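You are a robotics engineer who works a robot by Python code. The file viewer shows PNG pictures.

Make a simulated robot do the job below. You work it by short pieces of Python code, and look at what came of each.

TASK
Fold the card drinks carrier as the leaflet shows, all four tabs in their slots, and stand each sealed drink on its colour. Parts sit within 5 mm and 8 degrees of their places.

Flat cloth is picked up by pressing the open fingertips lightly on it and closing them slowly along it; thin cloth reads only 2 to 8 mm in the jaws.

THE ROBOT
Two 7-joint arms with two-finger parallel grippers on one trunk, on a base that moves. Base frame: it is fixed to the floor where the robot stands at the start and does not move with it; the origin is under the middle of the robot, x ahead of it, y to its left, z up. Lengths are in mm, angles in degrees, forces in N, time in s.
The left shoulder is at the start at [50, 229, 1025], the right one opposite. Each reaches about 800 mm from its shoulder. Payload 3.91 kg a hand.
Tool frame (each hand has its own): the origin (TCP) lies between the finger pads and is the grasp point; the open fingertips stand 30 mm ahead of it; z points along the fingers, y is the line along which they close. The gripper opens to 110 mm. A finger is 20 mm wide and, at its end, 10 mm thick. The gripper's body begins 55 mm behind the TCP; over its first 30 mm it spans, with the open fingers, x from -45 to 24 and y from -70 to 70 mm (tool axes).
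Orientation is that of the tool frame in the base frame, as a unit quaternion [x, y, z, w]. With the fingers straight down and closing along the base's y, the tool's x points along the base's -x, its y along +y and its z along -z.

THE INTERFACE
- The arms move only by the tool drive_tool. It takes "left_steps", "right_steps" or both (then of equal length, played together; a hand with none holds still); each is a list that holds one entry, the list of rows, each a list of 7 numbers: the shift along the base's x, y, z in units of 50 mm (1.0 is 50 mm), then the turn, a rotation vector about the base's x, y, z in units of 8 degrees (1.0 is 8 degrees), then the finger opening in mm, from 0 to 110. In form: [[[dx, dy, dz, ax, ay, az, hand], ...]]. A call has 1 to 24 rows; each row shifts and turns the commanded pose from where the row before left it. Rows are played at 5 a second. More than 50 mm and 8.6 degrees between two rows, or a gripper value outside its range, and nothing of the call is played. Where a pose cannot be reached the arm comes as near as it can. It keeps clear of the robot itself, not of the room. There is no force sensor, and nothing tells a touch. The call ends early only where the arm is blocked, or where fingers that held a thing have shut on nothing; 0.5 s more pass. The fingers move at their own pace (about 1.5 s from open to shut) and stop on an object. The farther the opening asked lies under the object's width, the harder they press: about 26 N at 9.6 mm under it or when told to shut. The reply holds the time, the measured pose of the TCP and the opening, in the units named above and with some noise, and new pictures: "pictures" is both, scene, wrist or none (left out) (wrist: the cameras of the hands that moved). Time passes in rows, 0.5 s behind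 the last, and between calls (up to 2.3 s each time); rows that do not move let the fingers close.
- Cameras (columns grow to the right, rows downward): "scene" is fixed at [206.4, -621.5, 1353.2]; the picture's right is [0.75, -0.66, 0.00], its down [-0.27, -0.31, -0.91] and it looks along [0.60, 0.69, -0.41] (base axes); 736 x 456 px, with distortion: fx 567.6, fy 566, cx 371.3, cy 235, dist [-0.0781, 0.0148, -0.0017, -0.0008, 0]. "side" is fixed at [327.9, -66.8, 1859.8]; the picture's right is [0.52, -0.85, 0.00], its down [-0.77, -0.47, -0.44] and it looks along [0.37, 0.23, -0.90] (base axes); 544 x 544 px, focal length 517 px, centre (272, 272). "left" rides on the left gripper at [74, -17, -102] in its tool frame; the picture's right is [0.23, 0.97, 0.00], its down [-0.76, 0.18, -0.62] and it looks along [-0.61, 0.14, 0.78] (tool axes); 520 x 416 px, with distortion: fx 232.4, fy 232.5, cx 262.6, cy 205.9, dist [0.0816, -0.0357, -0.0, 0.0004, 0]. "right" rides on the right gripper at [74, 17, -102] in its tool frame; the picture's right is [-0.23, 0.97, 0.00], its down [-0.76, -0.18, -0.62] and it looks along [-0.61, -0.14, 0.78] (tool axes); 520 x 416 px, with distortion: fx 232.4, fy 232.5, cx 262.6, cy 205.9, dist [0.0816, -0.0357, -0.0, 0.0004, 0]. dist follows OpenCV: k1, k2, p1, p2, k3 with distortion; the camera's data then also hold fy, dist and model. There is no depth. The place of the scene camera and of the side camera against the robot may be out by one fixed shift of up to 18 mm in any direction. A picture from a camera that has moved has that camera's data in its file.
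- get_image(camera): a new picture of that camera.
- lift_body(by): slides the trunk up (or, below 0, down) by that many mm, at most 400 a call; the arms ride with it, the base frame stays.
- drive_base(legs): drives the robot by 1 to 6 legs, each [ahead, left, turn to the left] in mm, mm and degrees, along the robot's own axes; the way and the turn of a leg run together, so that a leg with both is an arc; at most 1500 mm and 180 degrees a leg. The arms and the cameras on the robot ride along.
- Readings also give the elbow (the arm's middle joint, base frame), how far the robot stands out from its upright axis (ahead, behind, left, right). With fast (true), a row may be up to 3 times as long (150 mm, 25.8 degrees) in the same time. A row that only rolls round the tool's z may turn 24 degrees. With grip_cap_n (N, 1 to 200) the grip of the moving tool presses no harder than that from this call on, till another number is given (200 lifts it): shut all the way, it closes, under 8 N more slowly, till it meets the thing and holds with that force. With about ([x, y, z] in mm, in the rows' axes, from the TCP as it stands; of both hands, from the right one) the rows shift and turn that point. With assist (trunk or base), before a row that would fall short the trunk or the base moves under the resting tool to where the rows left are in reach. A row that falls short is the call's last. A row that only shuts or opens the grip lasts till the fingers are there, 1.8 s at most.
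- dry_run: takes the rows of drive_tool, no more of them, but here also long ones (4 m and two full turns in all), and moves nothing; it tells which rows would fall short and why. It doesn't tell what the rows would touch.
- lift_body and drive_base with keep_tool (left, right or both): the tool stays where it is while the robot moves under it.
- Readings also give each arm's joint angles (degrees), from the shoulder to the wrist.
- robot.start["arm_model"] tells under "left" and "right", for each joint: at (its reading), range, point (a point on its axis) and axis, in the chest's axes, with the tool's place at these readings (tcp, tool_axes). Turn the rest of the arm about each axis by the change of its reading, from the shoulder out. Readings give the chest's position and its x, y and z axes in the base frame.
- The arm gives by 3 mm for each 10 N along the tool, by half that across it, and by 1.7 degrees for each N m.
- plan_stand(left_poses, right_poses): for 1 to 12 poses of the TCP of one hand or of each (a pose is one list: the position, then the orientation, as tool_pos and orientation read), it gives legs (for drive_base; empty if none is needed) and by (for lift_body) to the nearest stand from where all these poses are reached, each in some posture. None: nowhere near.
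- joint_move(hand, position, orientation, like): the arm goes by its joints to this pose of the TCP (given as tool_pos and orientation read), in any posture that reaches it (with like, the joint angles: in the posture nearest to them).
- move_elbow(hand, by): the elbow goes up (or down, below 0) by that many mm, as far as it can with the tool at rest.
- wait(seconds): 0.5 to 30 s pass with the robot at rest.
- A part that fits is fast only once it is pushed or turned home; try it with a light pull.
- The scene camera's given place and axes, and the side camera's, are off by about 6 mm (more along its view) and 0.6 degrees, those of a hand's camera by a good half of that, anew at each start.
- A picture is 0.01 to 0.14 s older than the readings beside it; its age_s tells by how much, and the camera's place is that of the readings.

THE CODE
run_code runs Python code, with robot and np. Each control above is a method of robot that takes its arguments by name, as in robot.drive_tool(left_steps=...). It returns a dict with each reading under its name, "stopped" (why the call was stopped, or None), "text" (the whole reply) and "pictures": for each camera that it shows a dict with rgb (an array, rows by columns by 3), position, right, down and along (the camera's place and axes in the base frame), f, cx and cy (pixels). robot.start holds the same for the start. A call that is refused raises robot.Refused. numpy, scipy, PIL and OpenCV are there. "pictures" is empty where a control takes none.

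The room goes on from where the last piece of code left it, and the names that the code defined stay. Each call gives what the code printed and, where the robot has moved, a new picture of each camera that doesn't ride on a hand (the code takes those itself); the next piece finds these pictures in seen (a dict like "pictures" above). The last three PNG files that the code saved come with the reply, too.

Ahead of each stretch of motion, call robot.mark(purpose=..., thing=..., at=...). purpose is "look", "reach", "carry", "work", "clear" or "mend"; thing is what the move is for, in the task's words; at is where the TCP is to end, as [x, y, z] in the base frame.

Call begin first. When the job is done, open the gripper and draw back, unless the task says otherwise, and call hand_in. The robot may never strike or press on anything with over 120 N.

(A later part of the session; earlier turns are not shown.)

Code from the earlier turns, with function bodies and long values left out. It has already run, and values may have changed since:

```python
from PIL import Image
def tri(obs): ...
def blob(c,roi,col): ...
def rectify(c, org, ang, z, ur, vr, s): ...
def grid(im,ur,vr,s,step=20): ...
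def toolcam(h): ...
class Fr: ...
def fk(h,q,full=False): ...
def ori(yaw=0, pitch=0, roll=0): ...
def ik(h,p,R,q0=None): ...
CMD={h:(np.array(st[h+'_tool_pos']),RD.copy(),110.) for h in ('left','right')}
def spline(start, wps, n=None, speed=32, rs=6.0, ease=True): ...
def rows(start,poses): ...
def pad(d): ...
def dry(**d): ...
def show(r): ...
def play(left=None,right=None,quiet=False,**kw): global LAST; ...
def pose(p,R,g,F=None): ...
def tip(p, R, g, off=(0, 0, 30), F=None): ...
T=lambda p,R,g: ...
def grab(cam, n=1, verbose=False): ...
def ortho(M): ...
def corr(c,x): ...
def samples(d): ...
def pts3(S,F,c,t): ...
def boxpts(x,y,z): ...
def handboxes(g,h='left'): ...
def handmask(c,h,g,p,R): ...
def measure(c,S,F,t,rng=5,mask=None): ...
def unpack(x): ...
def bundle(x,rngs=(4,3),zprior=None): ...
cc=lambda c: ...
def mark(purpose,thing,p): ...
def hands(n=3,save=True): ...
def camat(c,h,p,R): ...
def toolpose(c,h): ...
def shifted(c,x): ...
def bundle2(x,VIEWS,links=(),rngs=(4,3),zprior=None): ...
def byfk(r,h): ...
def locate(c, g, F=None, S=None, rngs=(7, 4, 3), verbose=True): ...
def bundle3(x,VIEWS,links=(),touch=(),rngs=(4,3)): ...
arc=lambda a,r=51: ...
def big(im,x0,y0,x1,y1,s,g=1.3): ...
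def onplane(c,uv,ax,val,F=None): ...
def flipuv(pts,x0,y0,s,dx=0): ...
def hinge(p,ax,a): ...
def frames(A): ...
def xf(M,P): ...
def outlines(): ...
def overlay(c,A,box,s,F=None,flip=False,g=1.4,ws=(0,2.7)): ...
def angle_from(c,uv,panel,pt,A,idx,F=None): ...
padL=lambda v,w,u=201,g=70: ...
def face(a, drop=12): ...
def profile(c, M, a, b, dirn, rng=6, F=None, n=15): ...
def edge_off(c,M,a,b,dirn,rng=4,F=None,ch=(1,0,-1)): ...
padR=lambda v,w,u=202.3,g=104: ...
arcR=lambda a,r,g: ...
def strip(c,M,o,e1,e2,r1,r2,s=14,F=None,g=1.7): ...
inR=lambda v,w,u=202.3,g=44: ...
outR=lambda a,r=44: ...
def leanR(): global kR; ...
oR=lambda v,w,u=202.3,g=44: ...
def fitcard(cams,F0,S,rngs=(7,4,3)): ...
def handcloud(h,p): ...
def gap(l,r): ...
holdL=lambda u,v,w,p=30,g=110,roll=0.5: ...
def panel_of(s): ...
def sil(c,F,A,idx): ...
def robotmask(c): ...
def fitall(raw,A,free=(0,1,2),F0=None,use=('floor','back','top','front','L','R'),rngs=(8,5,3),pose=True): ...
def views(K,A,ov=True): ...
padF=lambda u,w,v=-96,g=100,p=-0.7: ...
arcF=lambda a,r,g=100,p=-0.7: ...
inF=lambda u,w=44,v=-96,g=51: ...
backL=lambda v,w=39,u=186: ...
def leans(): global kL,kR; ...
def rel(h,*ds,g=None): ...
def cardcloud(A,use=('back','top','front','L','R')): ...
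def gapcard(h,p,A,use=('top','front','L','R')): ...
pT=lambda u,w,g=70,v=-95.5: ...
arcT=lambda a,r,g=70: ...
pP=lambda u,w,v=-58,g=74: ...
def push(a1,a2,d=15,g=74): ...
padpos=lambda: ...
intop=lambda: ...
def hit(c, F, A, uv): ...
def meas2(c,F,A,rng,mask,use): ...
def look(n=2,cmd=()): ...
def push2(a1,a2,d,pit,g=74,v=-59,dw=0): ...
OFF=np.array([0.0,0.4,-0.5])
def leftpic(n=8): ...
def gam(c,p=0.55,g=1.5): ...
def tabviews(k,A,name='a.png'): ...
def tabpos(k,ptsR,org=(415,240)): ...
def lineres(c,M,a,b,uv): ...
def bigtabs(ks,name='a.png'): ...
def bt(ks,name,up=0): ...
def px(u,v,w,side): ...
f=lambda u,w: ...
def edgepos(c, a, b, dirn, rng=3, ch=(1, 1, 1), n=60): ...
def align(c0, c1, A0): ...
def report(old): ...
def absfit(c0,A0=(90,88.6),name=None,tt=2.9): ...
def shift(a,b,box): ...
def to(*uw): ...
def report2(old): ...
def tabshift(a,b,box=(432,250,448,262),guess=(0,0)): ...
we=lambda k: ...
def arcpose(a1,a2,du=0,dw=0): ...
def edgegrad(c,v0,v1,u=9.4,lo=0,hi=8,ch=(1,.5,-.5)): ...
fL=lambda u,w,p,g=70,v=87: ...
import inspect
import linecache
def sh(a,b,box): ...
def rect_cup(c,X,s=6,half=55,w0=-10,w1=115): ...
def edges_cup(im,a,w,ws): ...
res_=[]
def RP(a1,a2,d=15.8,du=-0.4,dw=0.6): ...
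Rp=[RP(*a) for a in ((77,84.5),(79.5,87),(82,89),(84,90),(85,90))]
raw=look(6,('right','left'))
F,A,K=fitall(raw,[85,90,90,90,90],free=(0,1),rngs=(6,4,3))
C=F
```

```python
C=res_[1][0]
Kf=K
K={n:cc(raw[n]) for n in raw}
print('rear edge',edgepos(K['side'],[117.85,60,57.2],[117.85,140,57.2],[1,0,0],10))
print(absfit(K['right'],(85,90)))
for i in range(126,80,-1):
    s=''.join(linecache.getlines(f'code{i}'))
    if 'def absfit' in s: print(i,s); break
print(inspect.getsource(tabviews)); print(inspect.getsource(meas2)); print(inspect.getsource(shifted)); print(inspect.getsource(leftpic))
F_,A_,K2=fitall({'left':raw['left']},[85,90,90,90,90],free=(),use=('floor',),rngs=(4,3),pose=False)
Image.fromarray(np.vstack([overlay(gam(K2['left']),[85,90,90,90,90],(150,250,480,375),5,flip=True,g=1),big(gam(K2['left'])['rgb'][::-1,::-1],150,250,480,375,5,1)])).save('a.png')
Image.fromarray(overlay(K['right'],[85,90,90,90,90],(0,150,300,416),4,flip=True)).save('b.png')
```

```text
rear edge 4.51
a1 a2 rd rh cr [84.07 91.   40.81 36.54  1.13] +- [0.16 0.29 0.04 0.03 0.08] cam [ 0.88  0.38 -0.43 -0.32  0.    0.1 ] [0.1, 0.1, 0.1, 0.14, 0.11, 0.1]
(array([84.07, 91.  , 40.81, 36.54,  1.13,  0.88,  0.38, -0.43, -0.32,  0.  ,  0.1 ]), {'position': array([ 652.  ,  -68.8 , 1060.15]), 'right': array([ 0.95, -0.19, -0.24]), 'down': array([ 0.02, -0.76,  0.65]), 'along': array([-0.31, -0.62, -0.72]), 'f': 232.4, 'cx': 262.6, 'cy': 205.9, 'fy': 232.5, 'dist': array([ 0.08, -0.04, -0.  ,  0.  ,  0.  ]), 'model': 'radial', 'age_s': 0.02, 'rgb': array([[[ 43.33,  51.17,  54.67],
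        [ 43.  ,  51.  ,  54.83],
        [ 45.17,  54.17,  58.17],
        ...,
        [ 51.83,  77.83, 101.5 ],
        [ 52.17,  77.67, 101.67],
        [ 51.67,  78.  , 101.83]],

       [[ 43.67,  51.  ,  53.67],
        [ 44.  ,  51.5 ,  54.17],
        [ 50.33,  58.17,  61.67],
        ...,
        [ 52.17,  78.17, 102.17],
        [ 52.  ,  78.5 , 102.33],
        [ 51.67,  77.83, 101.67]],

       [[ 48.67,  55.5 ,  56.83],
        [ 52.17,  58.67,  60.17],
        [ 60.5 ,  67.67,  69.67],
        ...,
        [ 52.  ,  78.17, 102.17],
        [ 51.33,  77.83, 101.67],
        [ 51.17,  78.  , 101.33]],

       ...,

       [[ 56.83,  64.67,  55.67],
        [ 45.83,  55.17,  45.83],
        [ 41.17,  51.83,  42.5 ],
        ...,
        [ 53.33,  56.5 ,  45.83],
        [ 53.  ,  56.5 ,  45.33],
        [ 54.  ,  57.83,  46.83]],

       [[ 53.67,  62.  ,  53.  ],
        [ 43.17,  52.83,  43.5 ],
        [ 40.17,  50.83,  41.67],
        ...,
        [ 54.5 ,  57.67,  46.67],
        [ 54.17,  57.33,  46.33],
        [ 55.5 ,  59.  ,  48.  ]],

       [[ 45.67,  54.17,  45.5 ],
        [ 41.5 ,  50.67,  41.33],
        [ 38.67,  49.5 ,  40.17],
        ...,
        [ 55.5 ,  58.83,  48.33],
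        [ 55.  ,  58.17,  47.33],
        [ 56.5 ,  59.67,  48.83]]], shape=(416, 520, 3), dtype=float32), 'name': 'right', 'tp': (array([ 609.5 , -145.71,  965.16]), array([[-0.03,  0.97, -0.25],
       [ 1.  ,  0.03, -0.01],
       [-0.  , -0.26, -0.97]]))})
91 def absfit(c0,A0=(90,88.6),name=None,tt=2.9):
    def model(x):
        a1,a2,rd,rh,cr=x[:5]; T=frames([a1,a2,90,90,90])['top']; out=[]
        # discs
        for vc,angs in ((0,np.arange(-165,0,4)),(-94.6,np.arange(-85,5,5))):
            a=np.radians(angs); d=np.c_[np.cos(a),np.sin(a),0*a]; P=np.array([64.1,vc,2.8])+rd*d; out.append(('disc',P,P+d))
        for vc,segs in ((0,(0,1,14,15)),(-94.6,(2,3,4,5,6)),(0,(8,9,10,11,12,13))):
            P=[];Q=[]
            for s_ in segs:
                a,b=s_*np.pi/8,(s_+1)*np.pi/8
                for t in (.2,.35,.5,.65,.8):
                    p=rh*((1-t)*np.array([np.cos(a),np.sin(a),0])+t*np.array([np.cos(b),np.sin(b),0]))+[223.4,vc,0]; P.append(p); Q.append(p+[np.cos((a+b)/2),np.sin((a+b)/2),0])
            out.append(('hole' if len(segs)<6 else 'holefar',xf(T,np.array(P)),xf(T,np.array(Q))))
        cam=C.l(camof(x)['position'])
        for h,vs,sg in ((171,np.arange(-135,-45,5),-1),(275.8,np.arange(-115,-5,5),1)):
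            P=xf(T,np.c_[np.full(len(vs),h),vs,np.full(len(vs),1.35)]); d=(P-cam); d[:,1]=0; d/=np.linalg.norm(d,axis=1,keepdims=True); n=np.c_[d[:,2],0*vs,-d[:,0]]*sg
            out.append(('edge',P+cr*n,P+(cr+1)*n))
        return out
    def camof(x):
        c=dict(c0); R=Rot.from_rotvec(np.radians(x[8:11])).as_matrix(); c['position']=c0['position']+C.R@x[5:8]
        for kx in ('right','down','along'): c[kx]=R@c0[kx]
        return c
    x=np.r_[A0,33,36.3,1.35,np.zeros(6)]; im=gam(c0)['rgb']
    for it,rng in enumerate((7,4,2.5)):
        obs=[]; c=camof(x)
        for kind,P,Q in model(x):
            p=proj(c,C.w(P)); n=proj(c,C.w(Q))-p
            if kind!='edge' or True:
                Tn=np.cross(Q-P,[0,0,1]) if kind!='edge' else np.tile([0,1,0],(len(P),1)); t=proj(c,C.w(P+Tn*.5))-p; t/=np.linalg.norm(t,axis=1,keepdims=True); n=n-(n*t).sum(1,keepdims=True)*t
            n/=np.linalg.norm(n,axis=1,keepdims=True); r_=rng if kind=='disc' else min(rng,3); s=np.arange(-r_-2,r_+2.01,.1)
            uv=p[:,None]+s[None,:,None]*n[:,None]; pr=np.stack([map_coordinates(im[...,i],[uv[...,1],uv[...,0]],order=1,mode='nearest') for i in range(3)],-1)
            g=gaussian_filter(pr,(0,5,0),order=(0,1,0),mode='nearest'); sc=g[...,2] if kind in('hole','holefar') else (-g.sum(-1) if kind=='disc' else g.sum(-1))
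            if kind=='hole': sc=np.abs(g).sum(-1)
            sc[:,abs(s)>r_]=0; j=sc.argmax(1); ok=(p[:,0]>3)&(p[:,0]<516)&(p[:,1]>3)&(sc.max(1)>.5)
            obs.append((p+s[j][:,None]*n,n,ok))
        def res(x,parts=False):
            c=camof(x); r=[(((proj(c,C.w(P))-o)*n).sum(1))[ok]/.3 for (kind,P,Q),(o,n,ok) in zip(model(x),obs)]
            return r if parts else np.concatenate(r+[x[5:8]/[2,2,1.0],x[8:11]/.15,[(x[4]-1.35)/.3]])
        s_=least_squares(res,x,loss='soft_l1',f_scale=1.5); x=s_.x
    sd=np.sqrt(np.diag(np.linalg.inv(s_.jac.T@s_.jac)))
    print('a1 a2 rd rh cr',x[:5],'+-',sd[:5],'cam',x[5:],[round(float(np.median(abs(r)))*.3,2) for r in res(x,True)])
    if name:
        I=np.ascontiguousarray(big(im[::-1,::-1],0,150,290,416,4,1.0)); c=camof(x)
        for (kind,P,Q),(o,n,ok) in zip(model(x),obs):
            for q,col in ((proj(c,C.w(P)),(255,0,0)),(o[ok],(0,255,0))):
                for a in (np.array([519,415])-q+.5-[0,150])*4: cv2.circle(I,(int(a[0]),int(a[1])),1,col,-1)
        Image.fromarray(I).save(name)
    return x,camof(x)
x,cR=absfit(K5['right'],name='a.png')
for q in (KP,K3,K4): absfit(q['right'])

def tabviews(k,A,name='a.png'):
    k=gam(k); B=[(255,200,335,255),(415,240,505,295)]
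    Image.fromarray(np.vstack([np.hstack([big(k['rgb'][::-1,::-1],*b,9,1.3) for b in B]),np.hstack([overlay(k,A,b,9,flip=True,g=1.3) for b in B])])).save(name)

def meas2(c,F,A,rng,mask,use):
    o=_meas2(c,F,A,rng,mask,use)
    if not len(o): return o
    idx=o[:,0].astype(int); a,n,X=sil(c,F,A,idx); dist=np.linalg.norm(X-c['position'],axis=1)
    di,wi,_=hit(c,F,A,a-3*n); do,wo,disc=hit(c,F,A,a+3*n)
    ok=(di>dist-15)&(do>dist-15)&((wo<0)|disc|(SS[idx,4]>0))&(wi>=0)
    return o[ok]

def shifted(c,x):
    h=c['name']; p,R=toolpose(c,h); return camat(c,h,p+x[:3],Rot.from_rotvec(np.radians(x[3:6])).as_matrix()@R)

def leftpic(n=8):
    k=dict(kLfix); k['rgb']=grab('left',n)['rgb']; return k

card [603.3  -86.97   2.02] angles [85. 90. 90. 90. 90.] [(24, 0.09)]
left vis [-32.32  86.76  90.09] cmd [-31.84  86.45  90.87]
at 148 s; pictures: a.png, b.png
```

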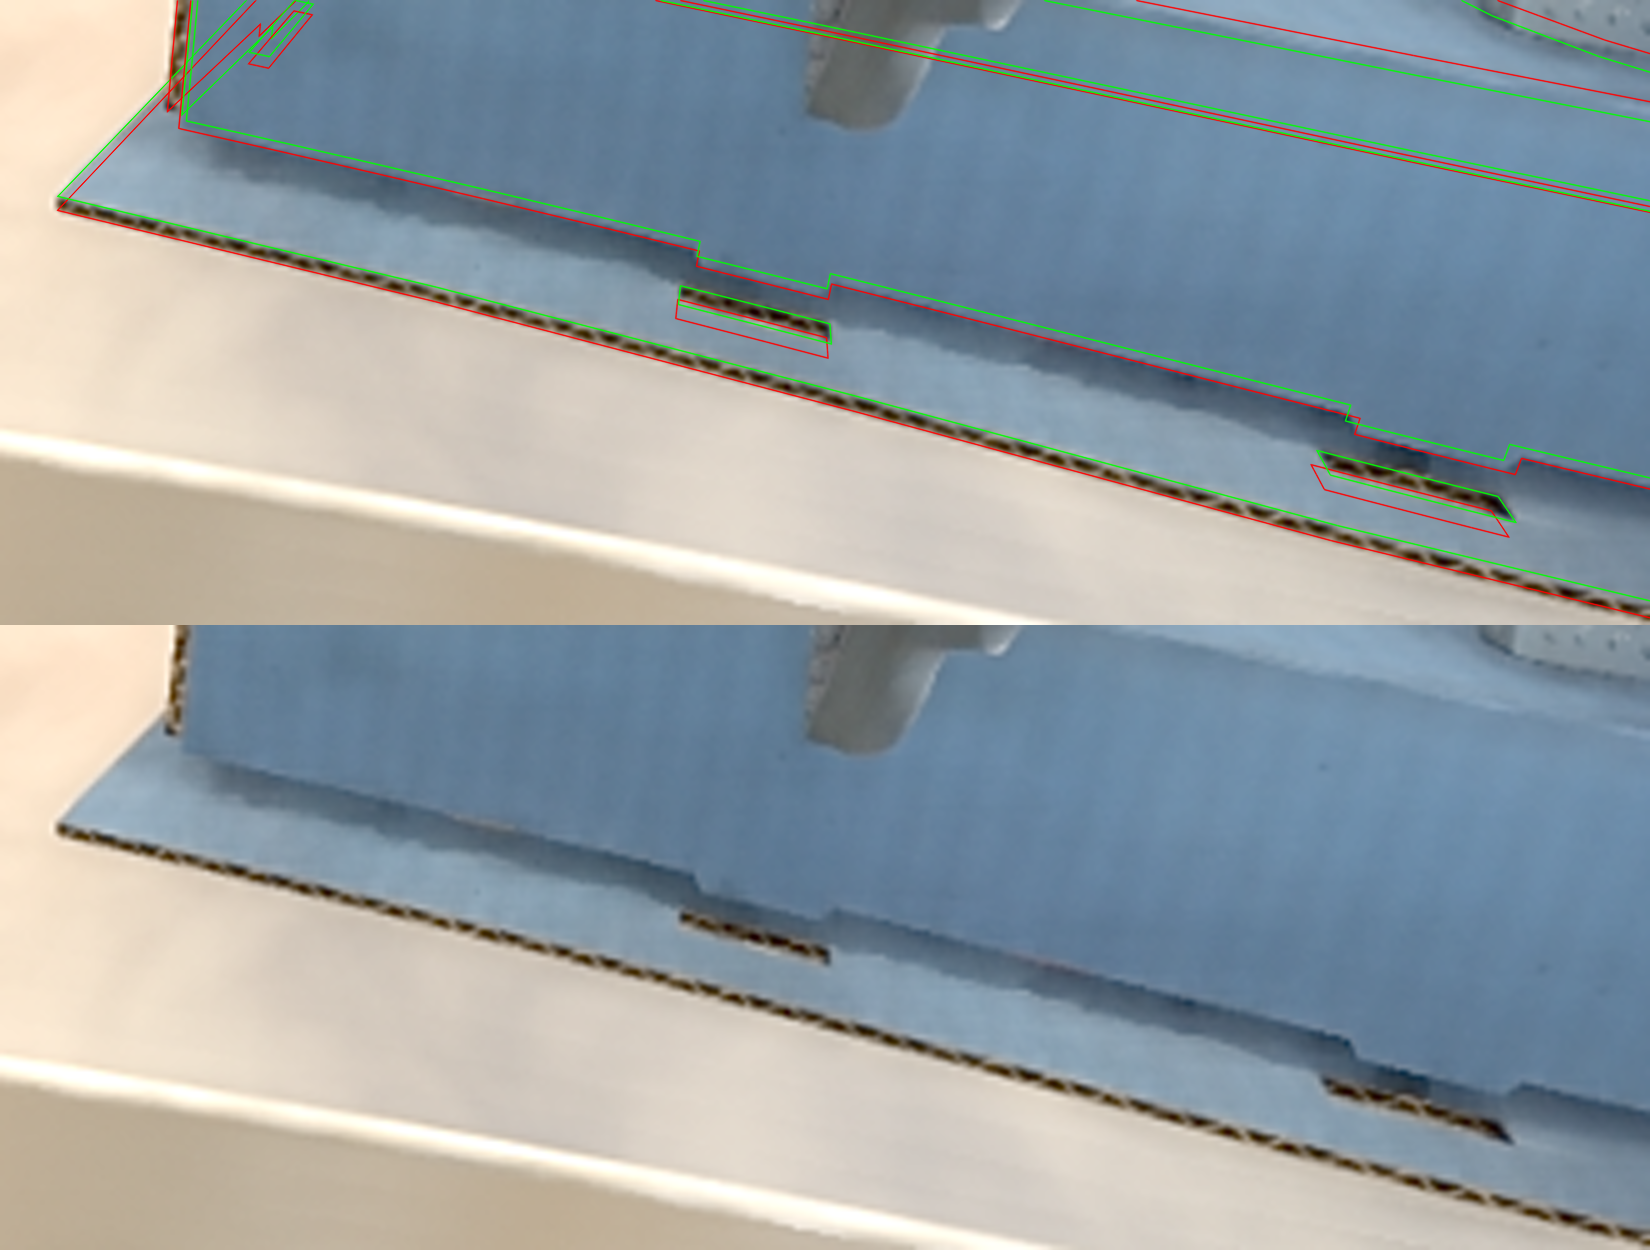

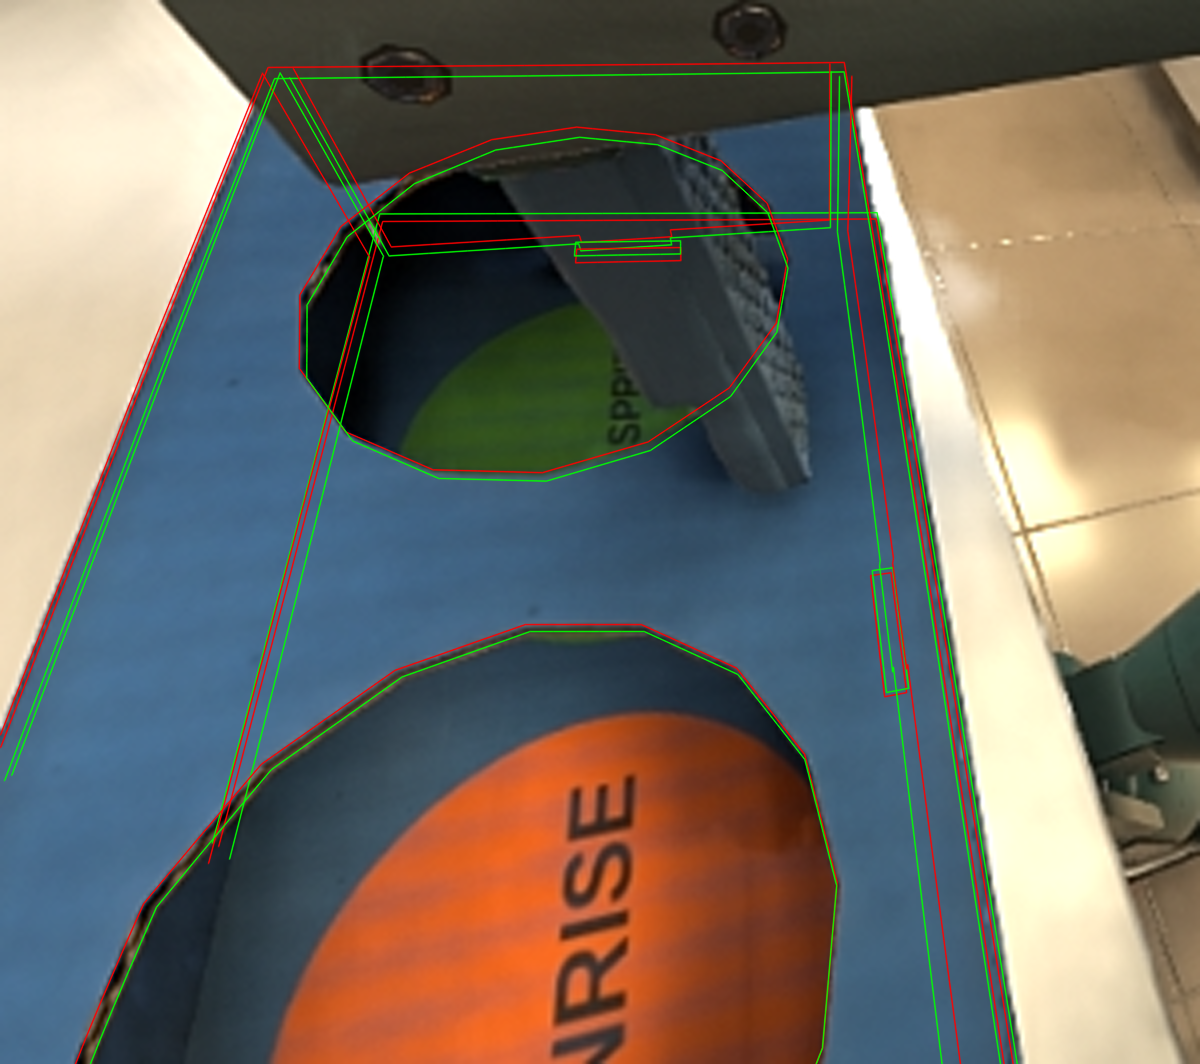

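```python
def RD2(a_from,*As,dw=0):
    p,R,g=CMD['right']; q0=push2(*a_from,15.8,-15)[0]
    return [(p+push2(*a,15.8,-15)[0]-q0,R,g) for a in As]
def state(A0,n=6):
    global raw,K
    raw=look(n,('right','left')); K={q:cc(raw[q]) for q in raw}
    print('rear edge',edgepos(K['side'],[117.85,60,57.2],[117.85,140,57.2],[1,0,0],10),'cmd',C.l(CMD['right'][0]))
    x,_=absfit(K['right'],A0); return x[:2]
kF=dict(K2['left'])
def frontpic(A,name='a.png'):
    k=dict(kF); k['rgb']=raw['left']['rgb']
    Image.fromarray(np.vstack([overlay(gam(k),A,(150,250,480,375),5,flip=True,g=1),big(gam(k)['rgb'][::-1,::-1],150,250,480,375,5,1)])).save(name)
Rp=RD2((84.1,91.1),(85.2,90.1),(86,89.9))
mark('work','tabs of the card carrier',Rp)
r=play(right=Rp,quiet=True)
a=state((86,90)); frontpic([*a,90,90,90])
```

```text
rear edge 2.71 cmd [  2.58 -59.06 104.97]
a1 a2 rd rh cr [86.04 90.02 40.82 36.56  1.1 ] +- [0.16 0.29 0.04 0.03 0.08] cam [ 0.43  0.37 -0.5  -0.28 -0.    0.06] [0.1, 0.08, 0.1, 0.12, 0.12, 0.09]
at 148 s; pictures: scene, side, a.png
```

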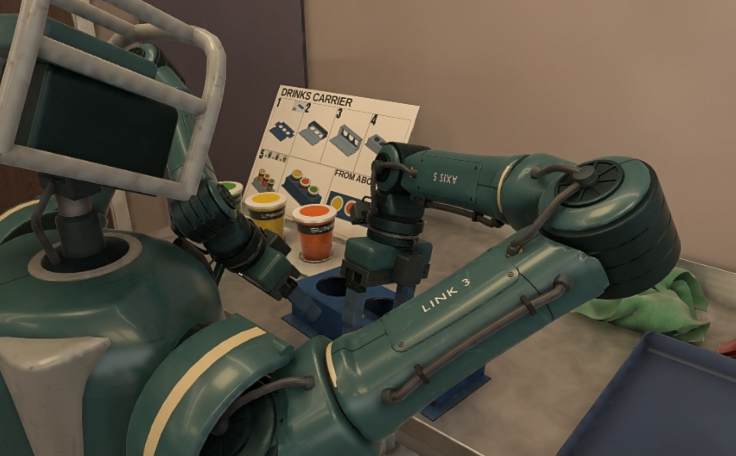

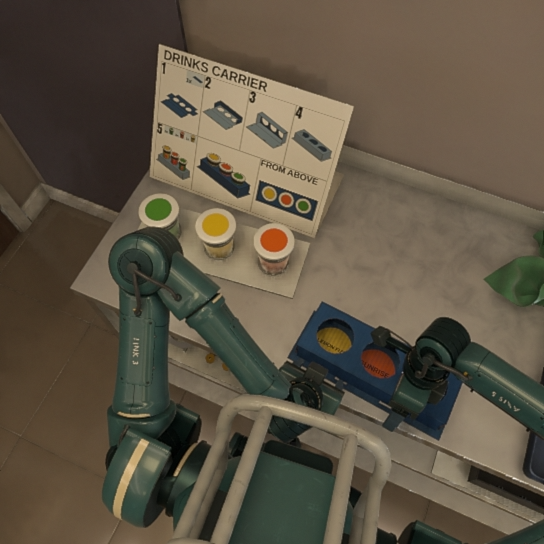

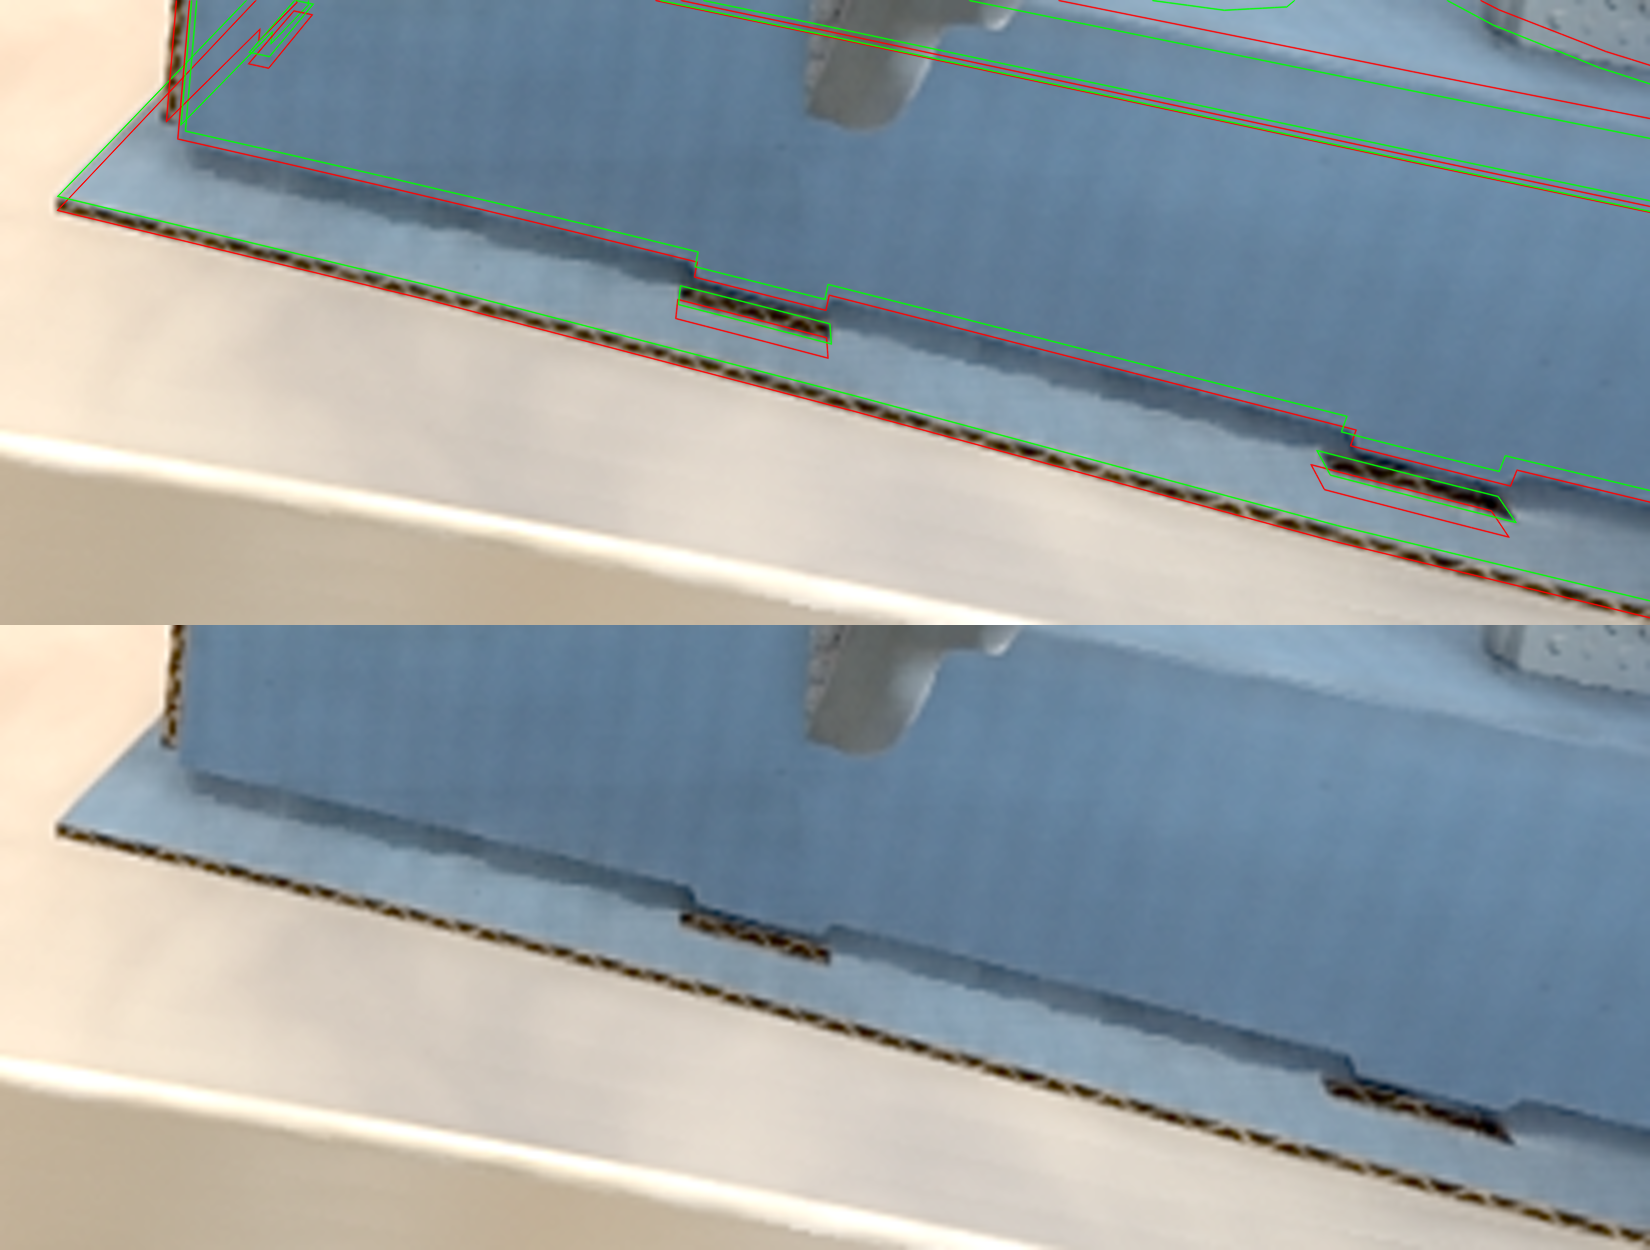

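```python
Rp=RD2((86.04,90.02),(87,89.8),(88.1,89.75),(89.2,89.75),(90.25,89.75))
p,R,g=Rp[-1]; Rp+=[(p+[0,0,-1.5],R,g),(p+[0,0,-3.5],R,g)]
mark('work','tabs of the card carrier',Rp)
r=play(right=Rp,quiet=True)
a=state((90,90),10); frontpic([90,90,90,90,90]); rawHome=raw; KHome=K
```

```text
rear edge -2.21 cmd [ -1.87 -59.06  96.16]
a1 a2 rd rh cr [90.25 90.08 40.81 36.54  1.04] +- [0.16 0.26 0.04 0.03 0.08] cam [ 1.16  0.3   0.74 -0.21 -0.02  0.  ] [0.11, 0.12, 0.2, 0.08, 0.13, 0.1]
at 150 s; pictures: scene, side, a.png
```

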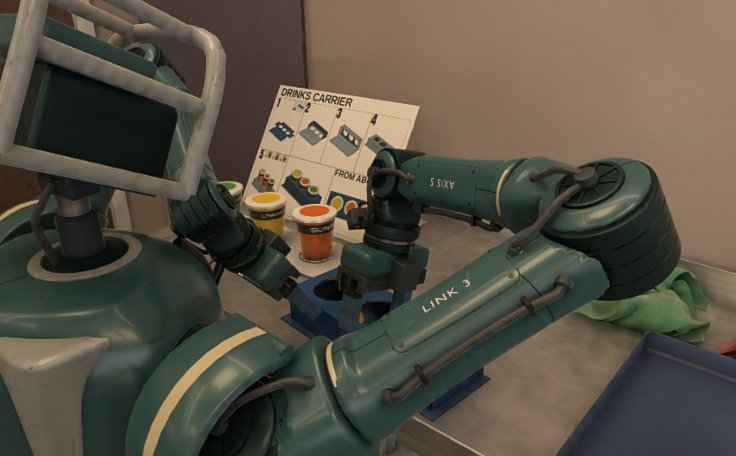

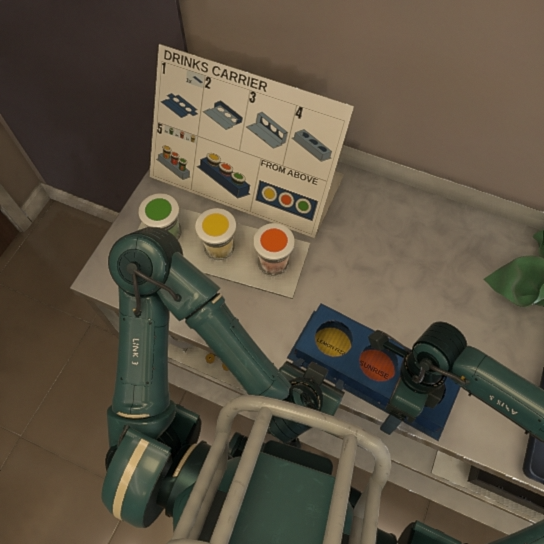

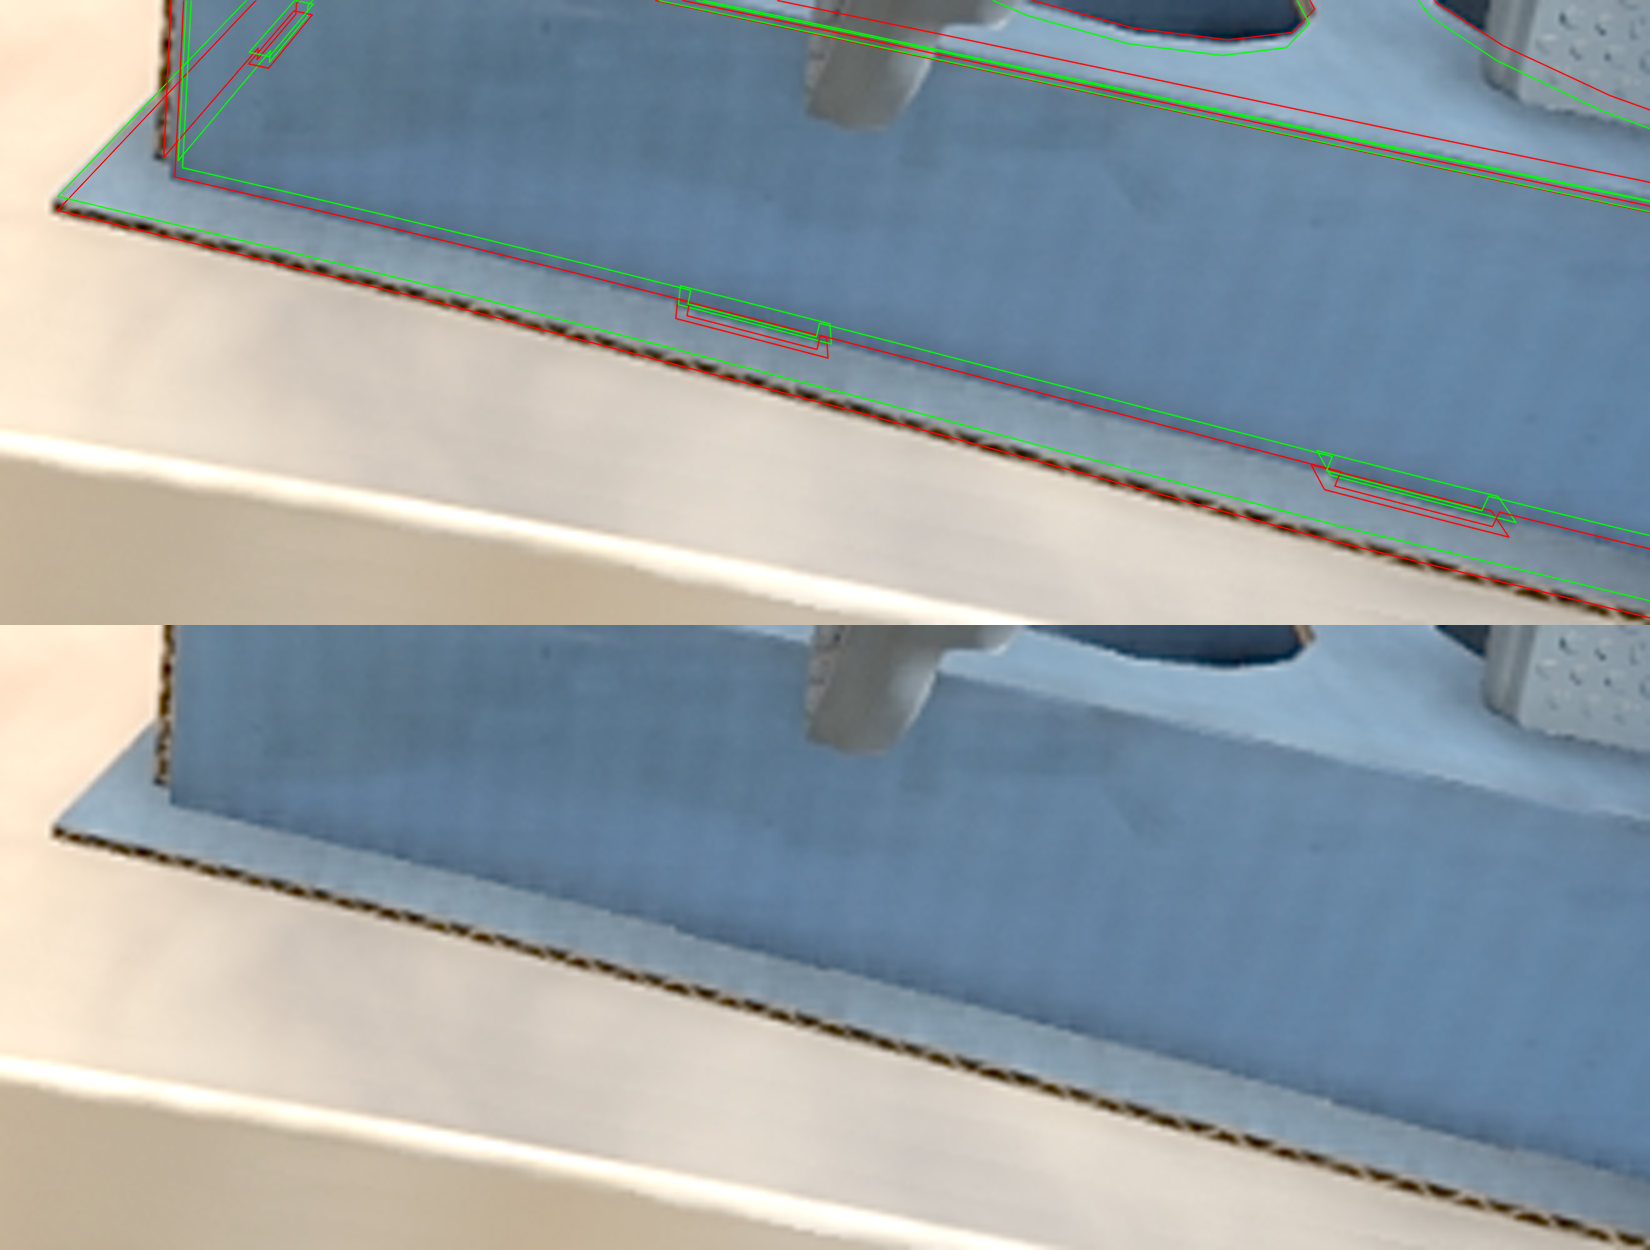

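```python
HOME=CMD['right']
Rp=rel('right',[0,0,2.5],[0,0,4.5],[0,0,6],[0,0,7])
mark('work','tabs of the card carrier',Rp)
r=play(right=Rp,quiet=True)
a=state((89.5,89.8),10); frontpic([90,90,90,90,90])
for nm,box in (('front edge',(330,255,440,285)),('floor front',(200,300,400,365)),('floor corner',(150,280,185,305)),('wall corner',(176,260,195,288)),('cup',(10,120,100,205))): print('left',nm,sh(rawHome['left'],raw['left'],box))
for nm,box in (('hole',(65,205,130,280)),('finger',(175,240,210,280)),('text',(150,345,210,410))): print('right',nm,sh(rawHome['right'],raw['right'],box))
```

```text
rear edge -1.08 cmd [ -1.87 -59.06 103.16]
a1 a2 rd rh cr [88.89 89.71 40.83 36.55  1.07] +- [0.16 0.29 0.05 0.03 0.08] cam [ 1.37  0.13 -0.98 -0.25 -0.    0.06] [0.19, 0.09, 0.11, 0.2, 0.15, 0.11]
left front edge [ 2.11 -3.37]
left floor front [0.02 0.23]
left floor corner [-0.33  0.14]
left wall corner [ 0.08 -0.79]
left cup [-0.22 -0.14]
right hole [-1.76  2.17]
right finger [-0.75  0.09]
right text [-3.64  1.6 ]
at 151 s; pictures: scene, side, a.png
```

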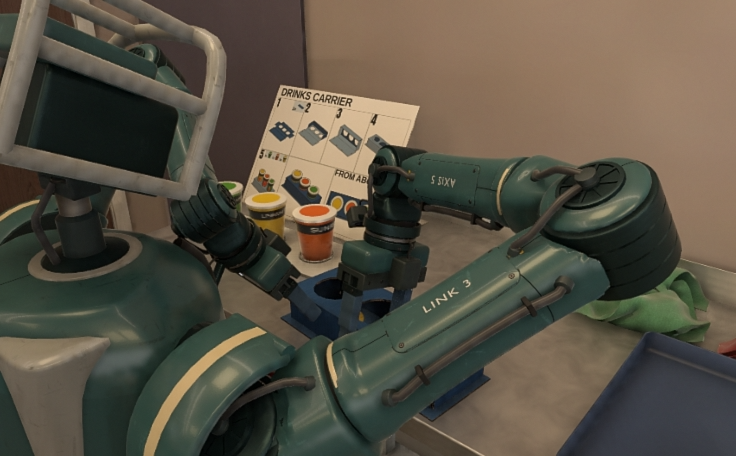

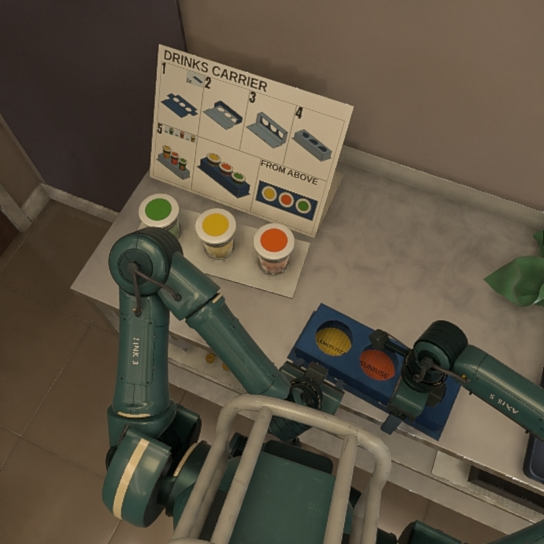

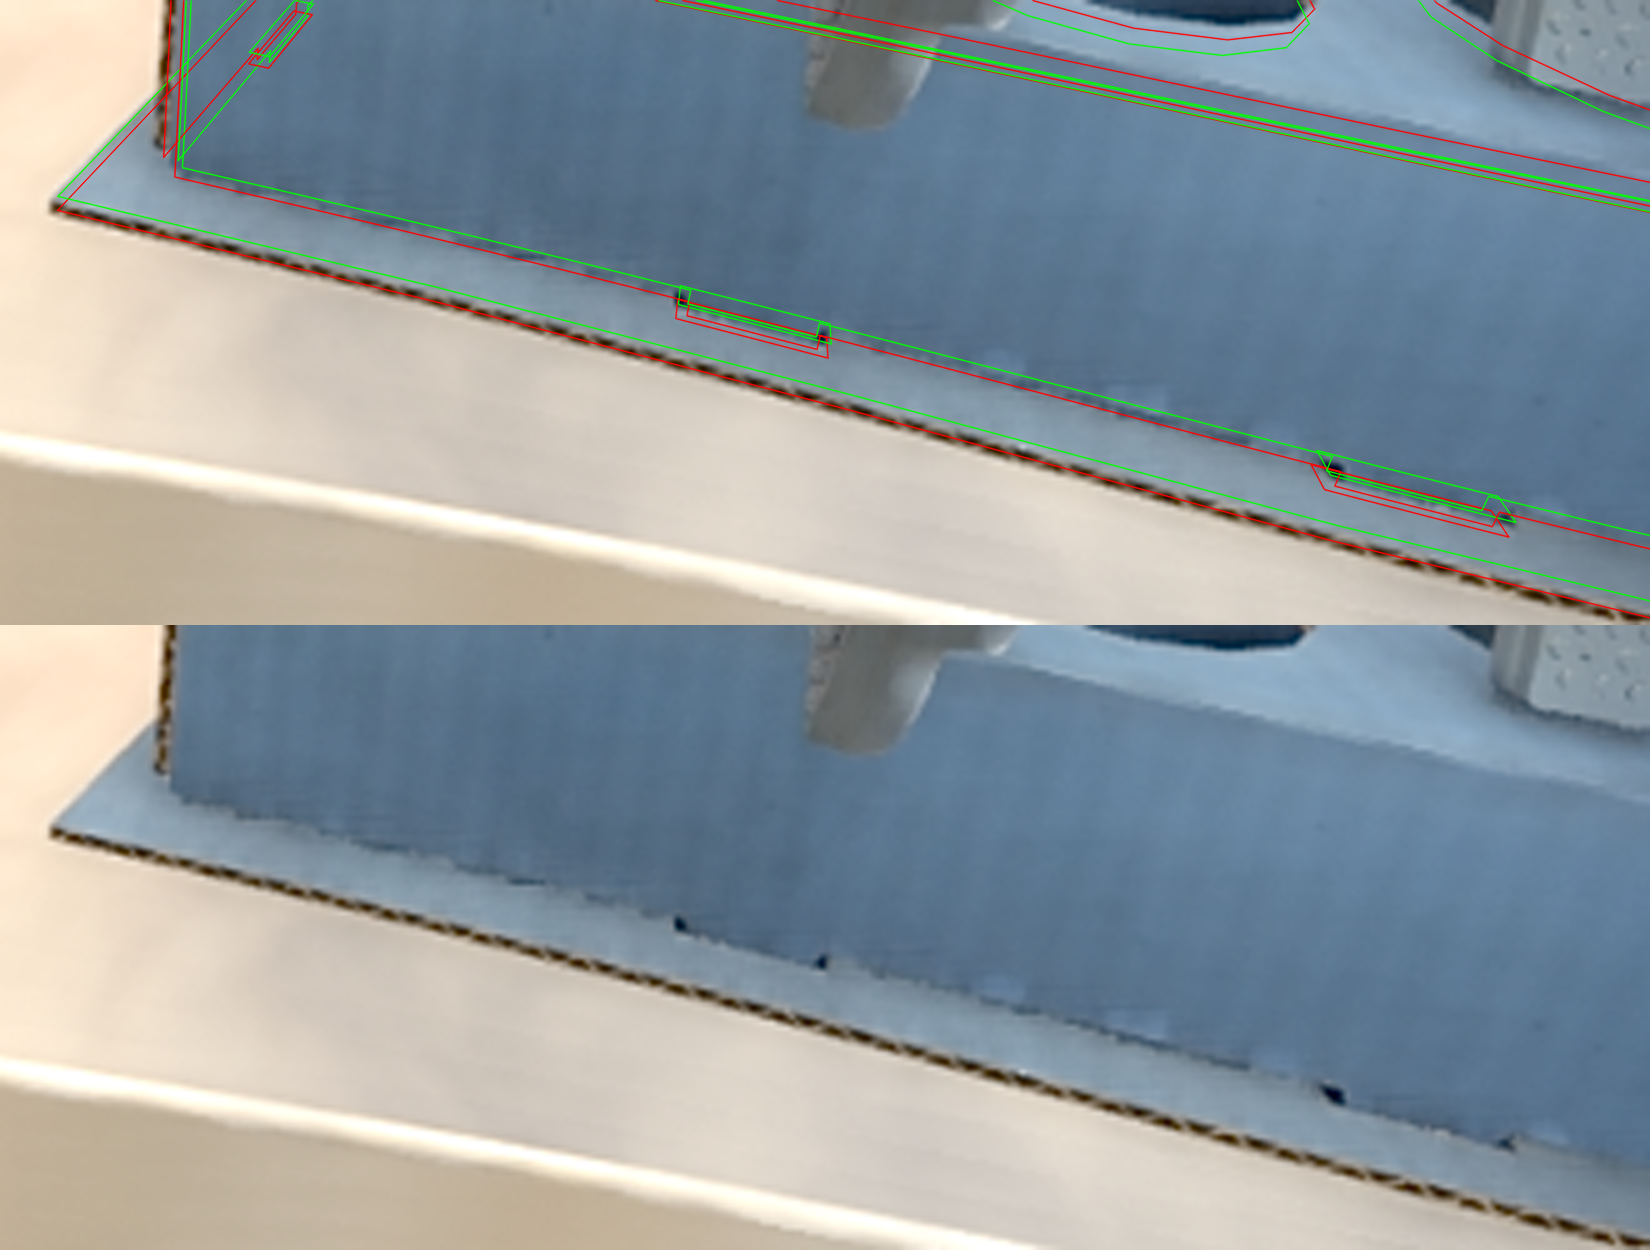

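```python
rawUp=raw
Rp=rel('right',[-0.6,0,-2],[-0.9,0,-4.5],[-1.1,0,-7.5],[-2.2,0,-8],[-3.2,0,-8],[-4.0,0,-8])
mark('work','tabs of the card carrier',Rp)
r=play(right=Rp,quiet=True)
a=state((91,89),10); frontpic([90,90,90,90,90])
for nm,box in (('floor front',(200,300,400,365)),('floor corner',(150,280,175,305)),('cup',(10,120,100,205))): print('left',nm,sh(rawHome['left'],raw['left'],box))
for nm,box in (('hole',(65,205,130,280)),('finger',(175,240,210,280)),('text',(150,345,210,410))): print('right',nm,sh(rawHome['right'],raw['right'],box))
```

```text
rear edge -2.29 cmd [ -5.87 -59.06  95.16]
a1 a2 rd rh cr [90.3  89.76 40.81 36.53  1.05] +- [0.16 0.29 0.04 0.03 0.08] cam [ 2.59  0.    0.61 -0.32 -0.05  0.13] [0.1, 0.09, 0.14, 0.12, 0.13, 0.11]
left floor front [-0.22 -0.23]
left floor corner [-0.58 -0.34]
left cup [-0.21 -0.3 ]
right hole [-2.62  0.51]
right finger [-0.8  -0.17]
right text [-3.81 -0.38]
at 152 s; pictures: scene, side, a.png
```

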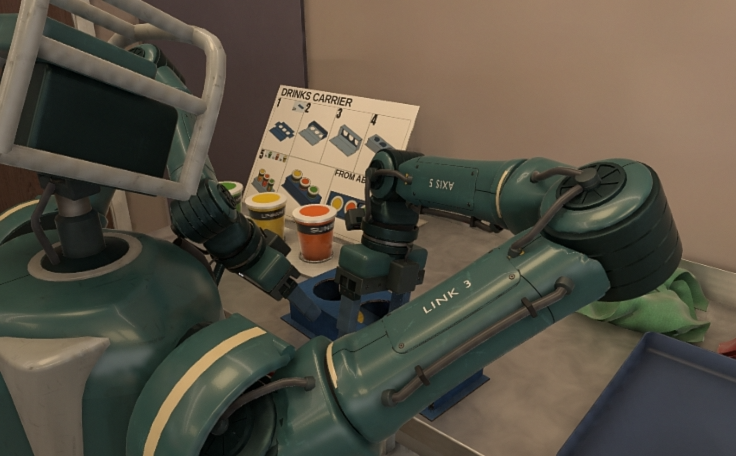

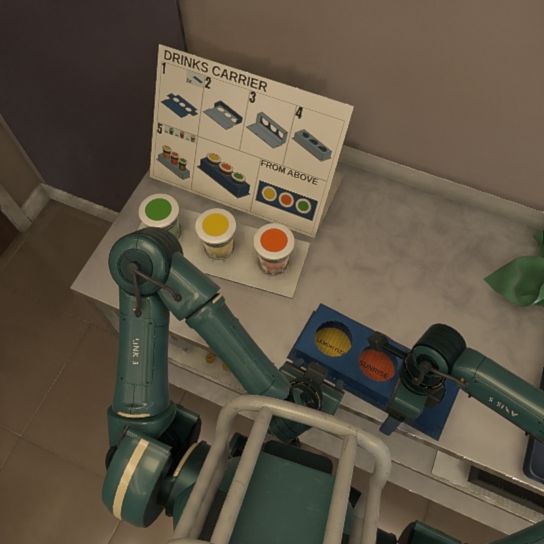

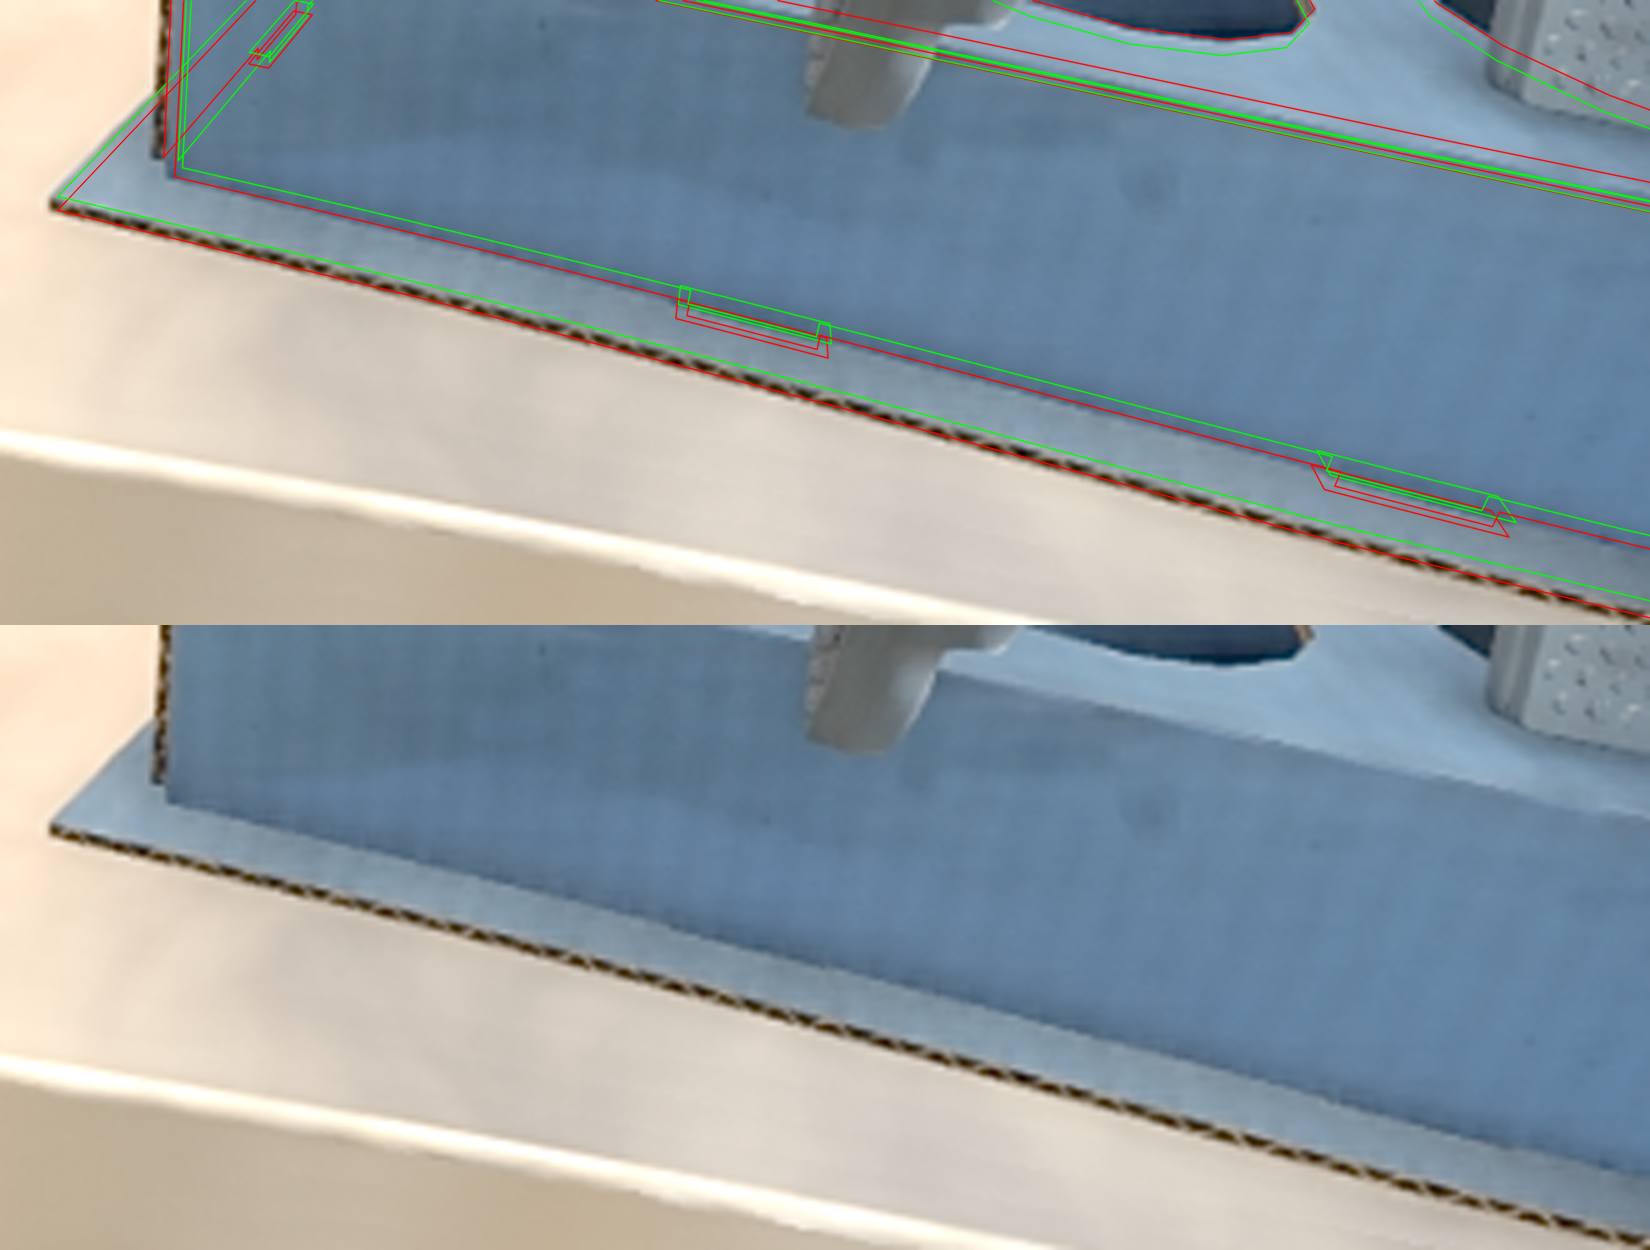

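```python
F,A,K2=fitall(raw,[90.3,89.8,90,90,90],free=(),rngs=(4,3)); print(C.l(F.o)); C=F
fin=lambda u,w,p=0,v=104,g=70: tip([u,v,w],ori(0,p,0.3),g,off=(10,-g/2,30))
print(C.l(CMD['left'][0]+CMD['left'][1]@[10,-35,30]))
Lp=spline(CMD['left'],[fin(8,76,20,v=78),fin(38,70,1)],n=8)
Lq=[fin(38,45),fin(35,15),fin(32,-3),fin(32,-3,5)]
print([gap(p,CMD['right']) for p in Lp+Lq],[gapcard('left',p,[90,90,90,90,90]) for p in Lp])
dry(left=Lp+Lq);
```

```text
card [601.7  -85.63   1.87] angles [90.3 89.8 90.  90.  90. ] [(27, 0.1), (10, 0.03), (7, 0.33), (35, 0.29)]
left vis [-32.49  84.4   90.94] cmd [-30.52  84.97  90.87]
right vis [ -2.75 -60.11  95.69] cmd [ -4.15 -60.47  95.16]
[-1.55  1.4   0.  ]
[-21.96  50.15  60.22]
[34, 18, 2, 1, 1, 7, 12, 15, 15, 19, 33, 30] [22, 22, 21, 20, 20, 19, 17, 14]
every row is in reach
at 152 s; pictures: scene, side
```

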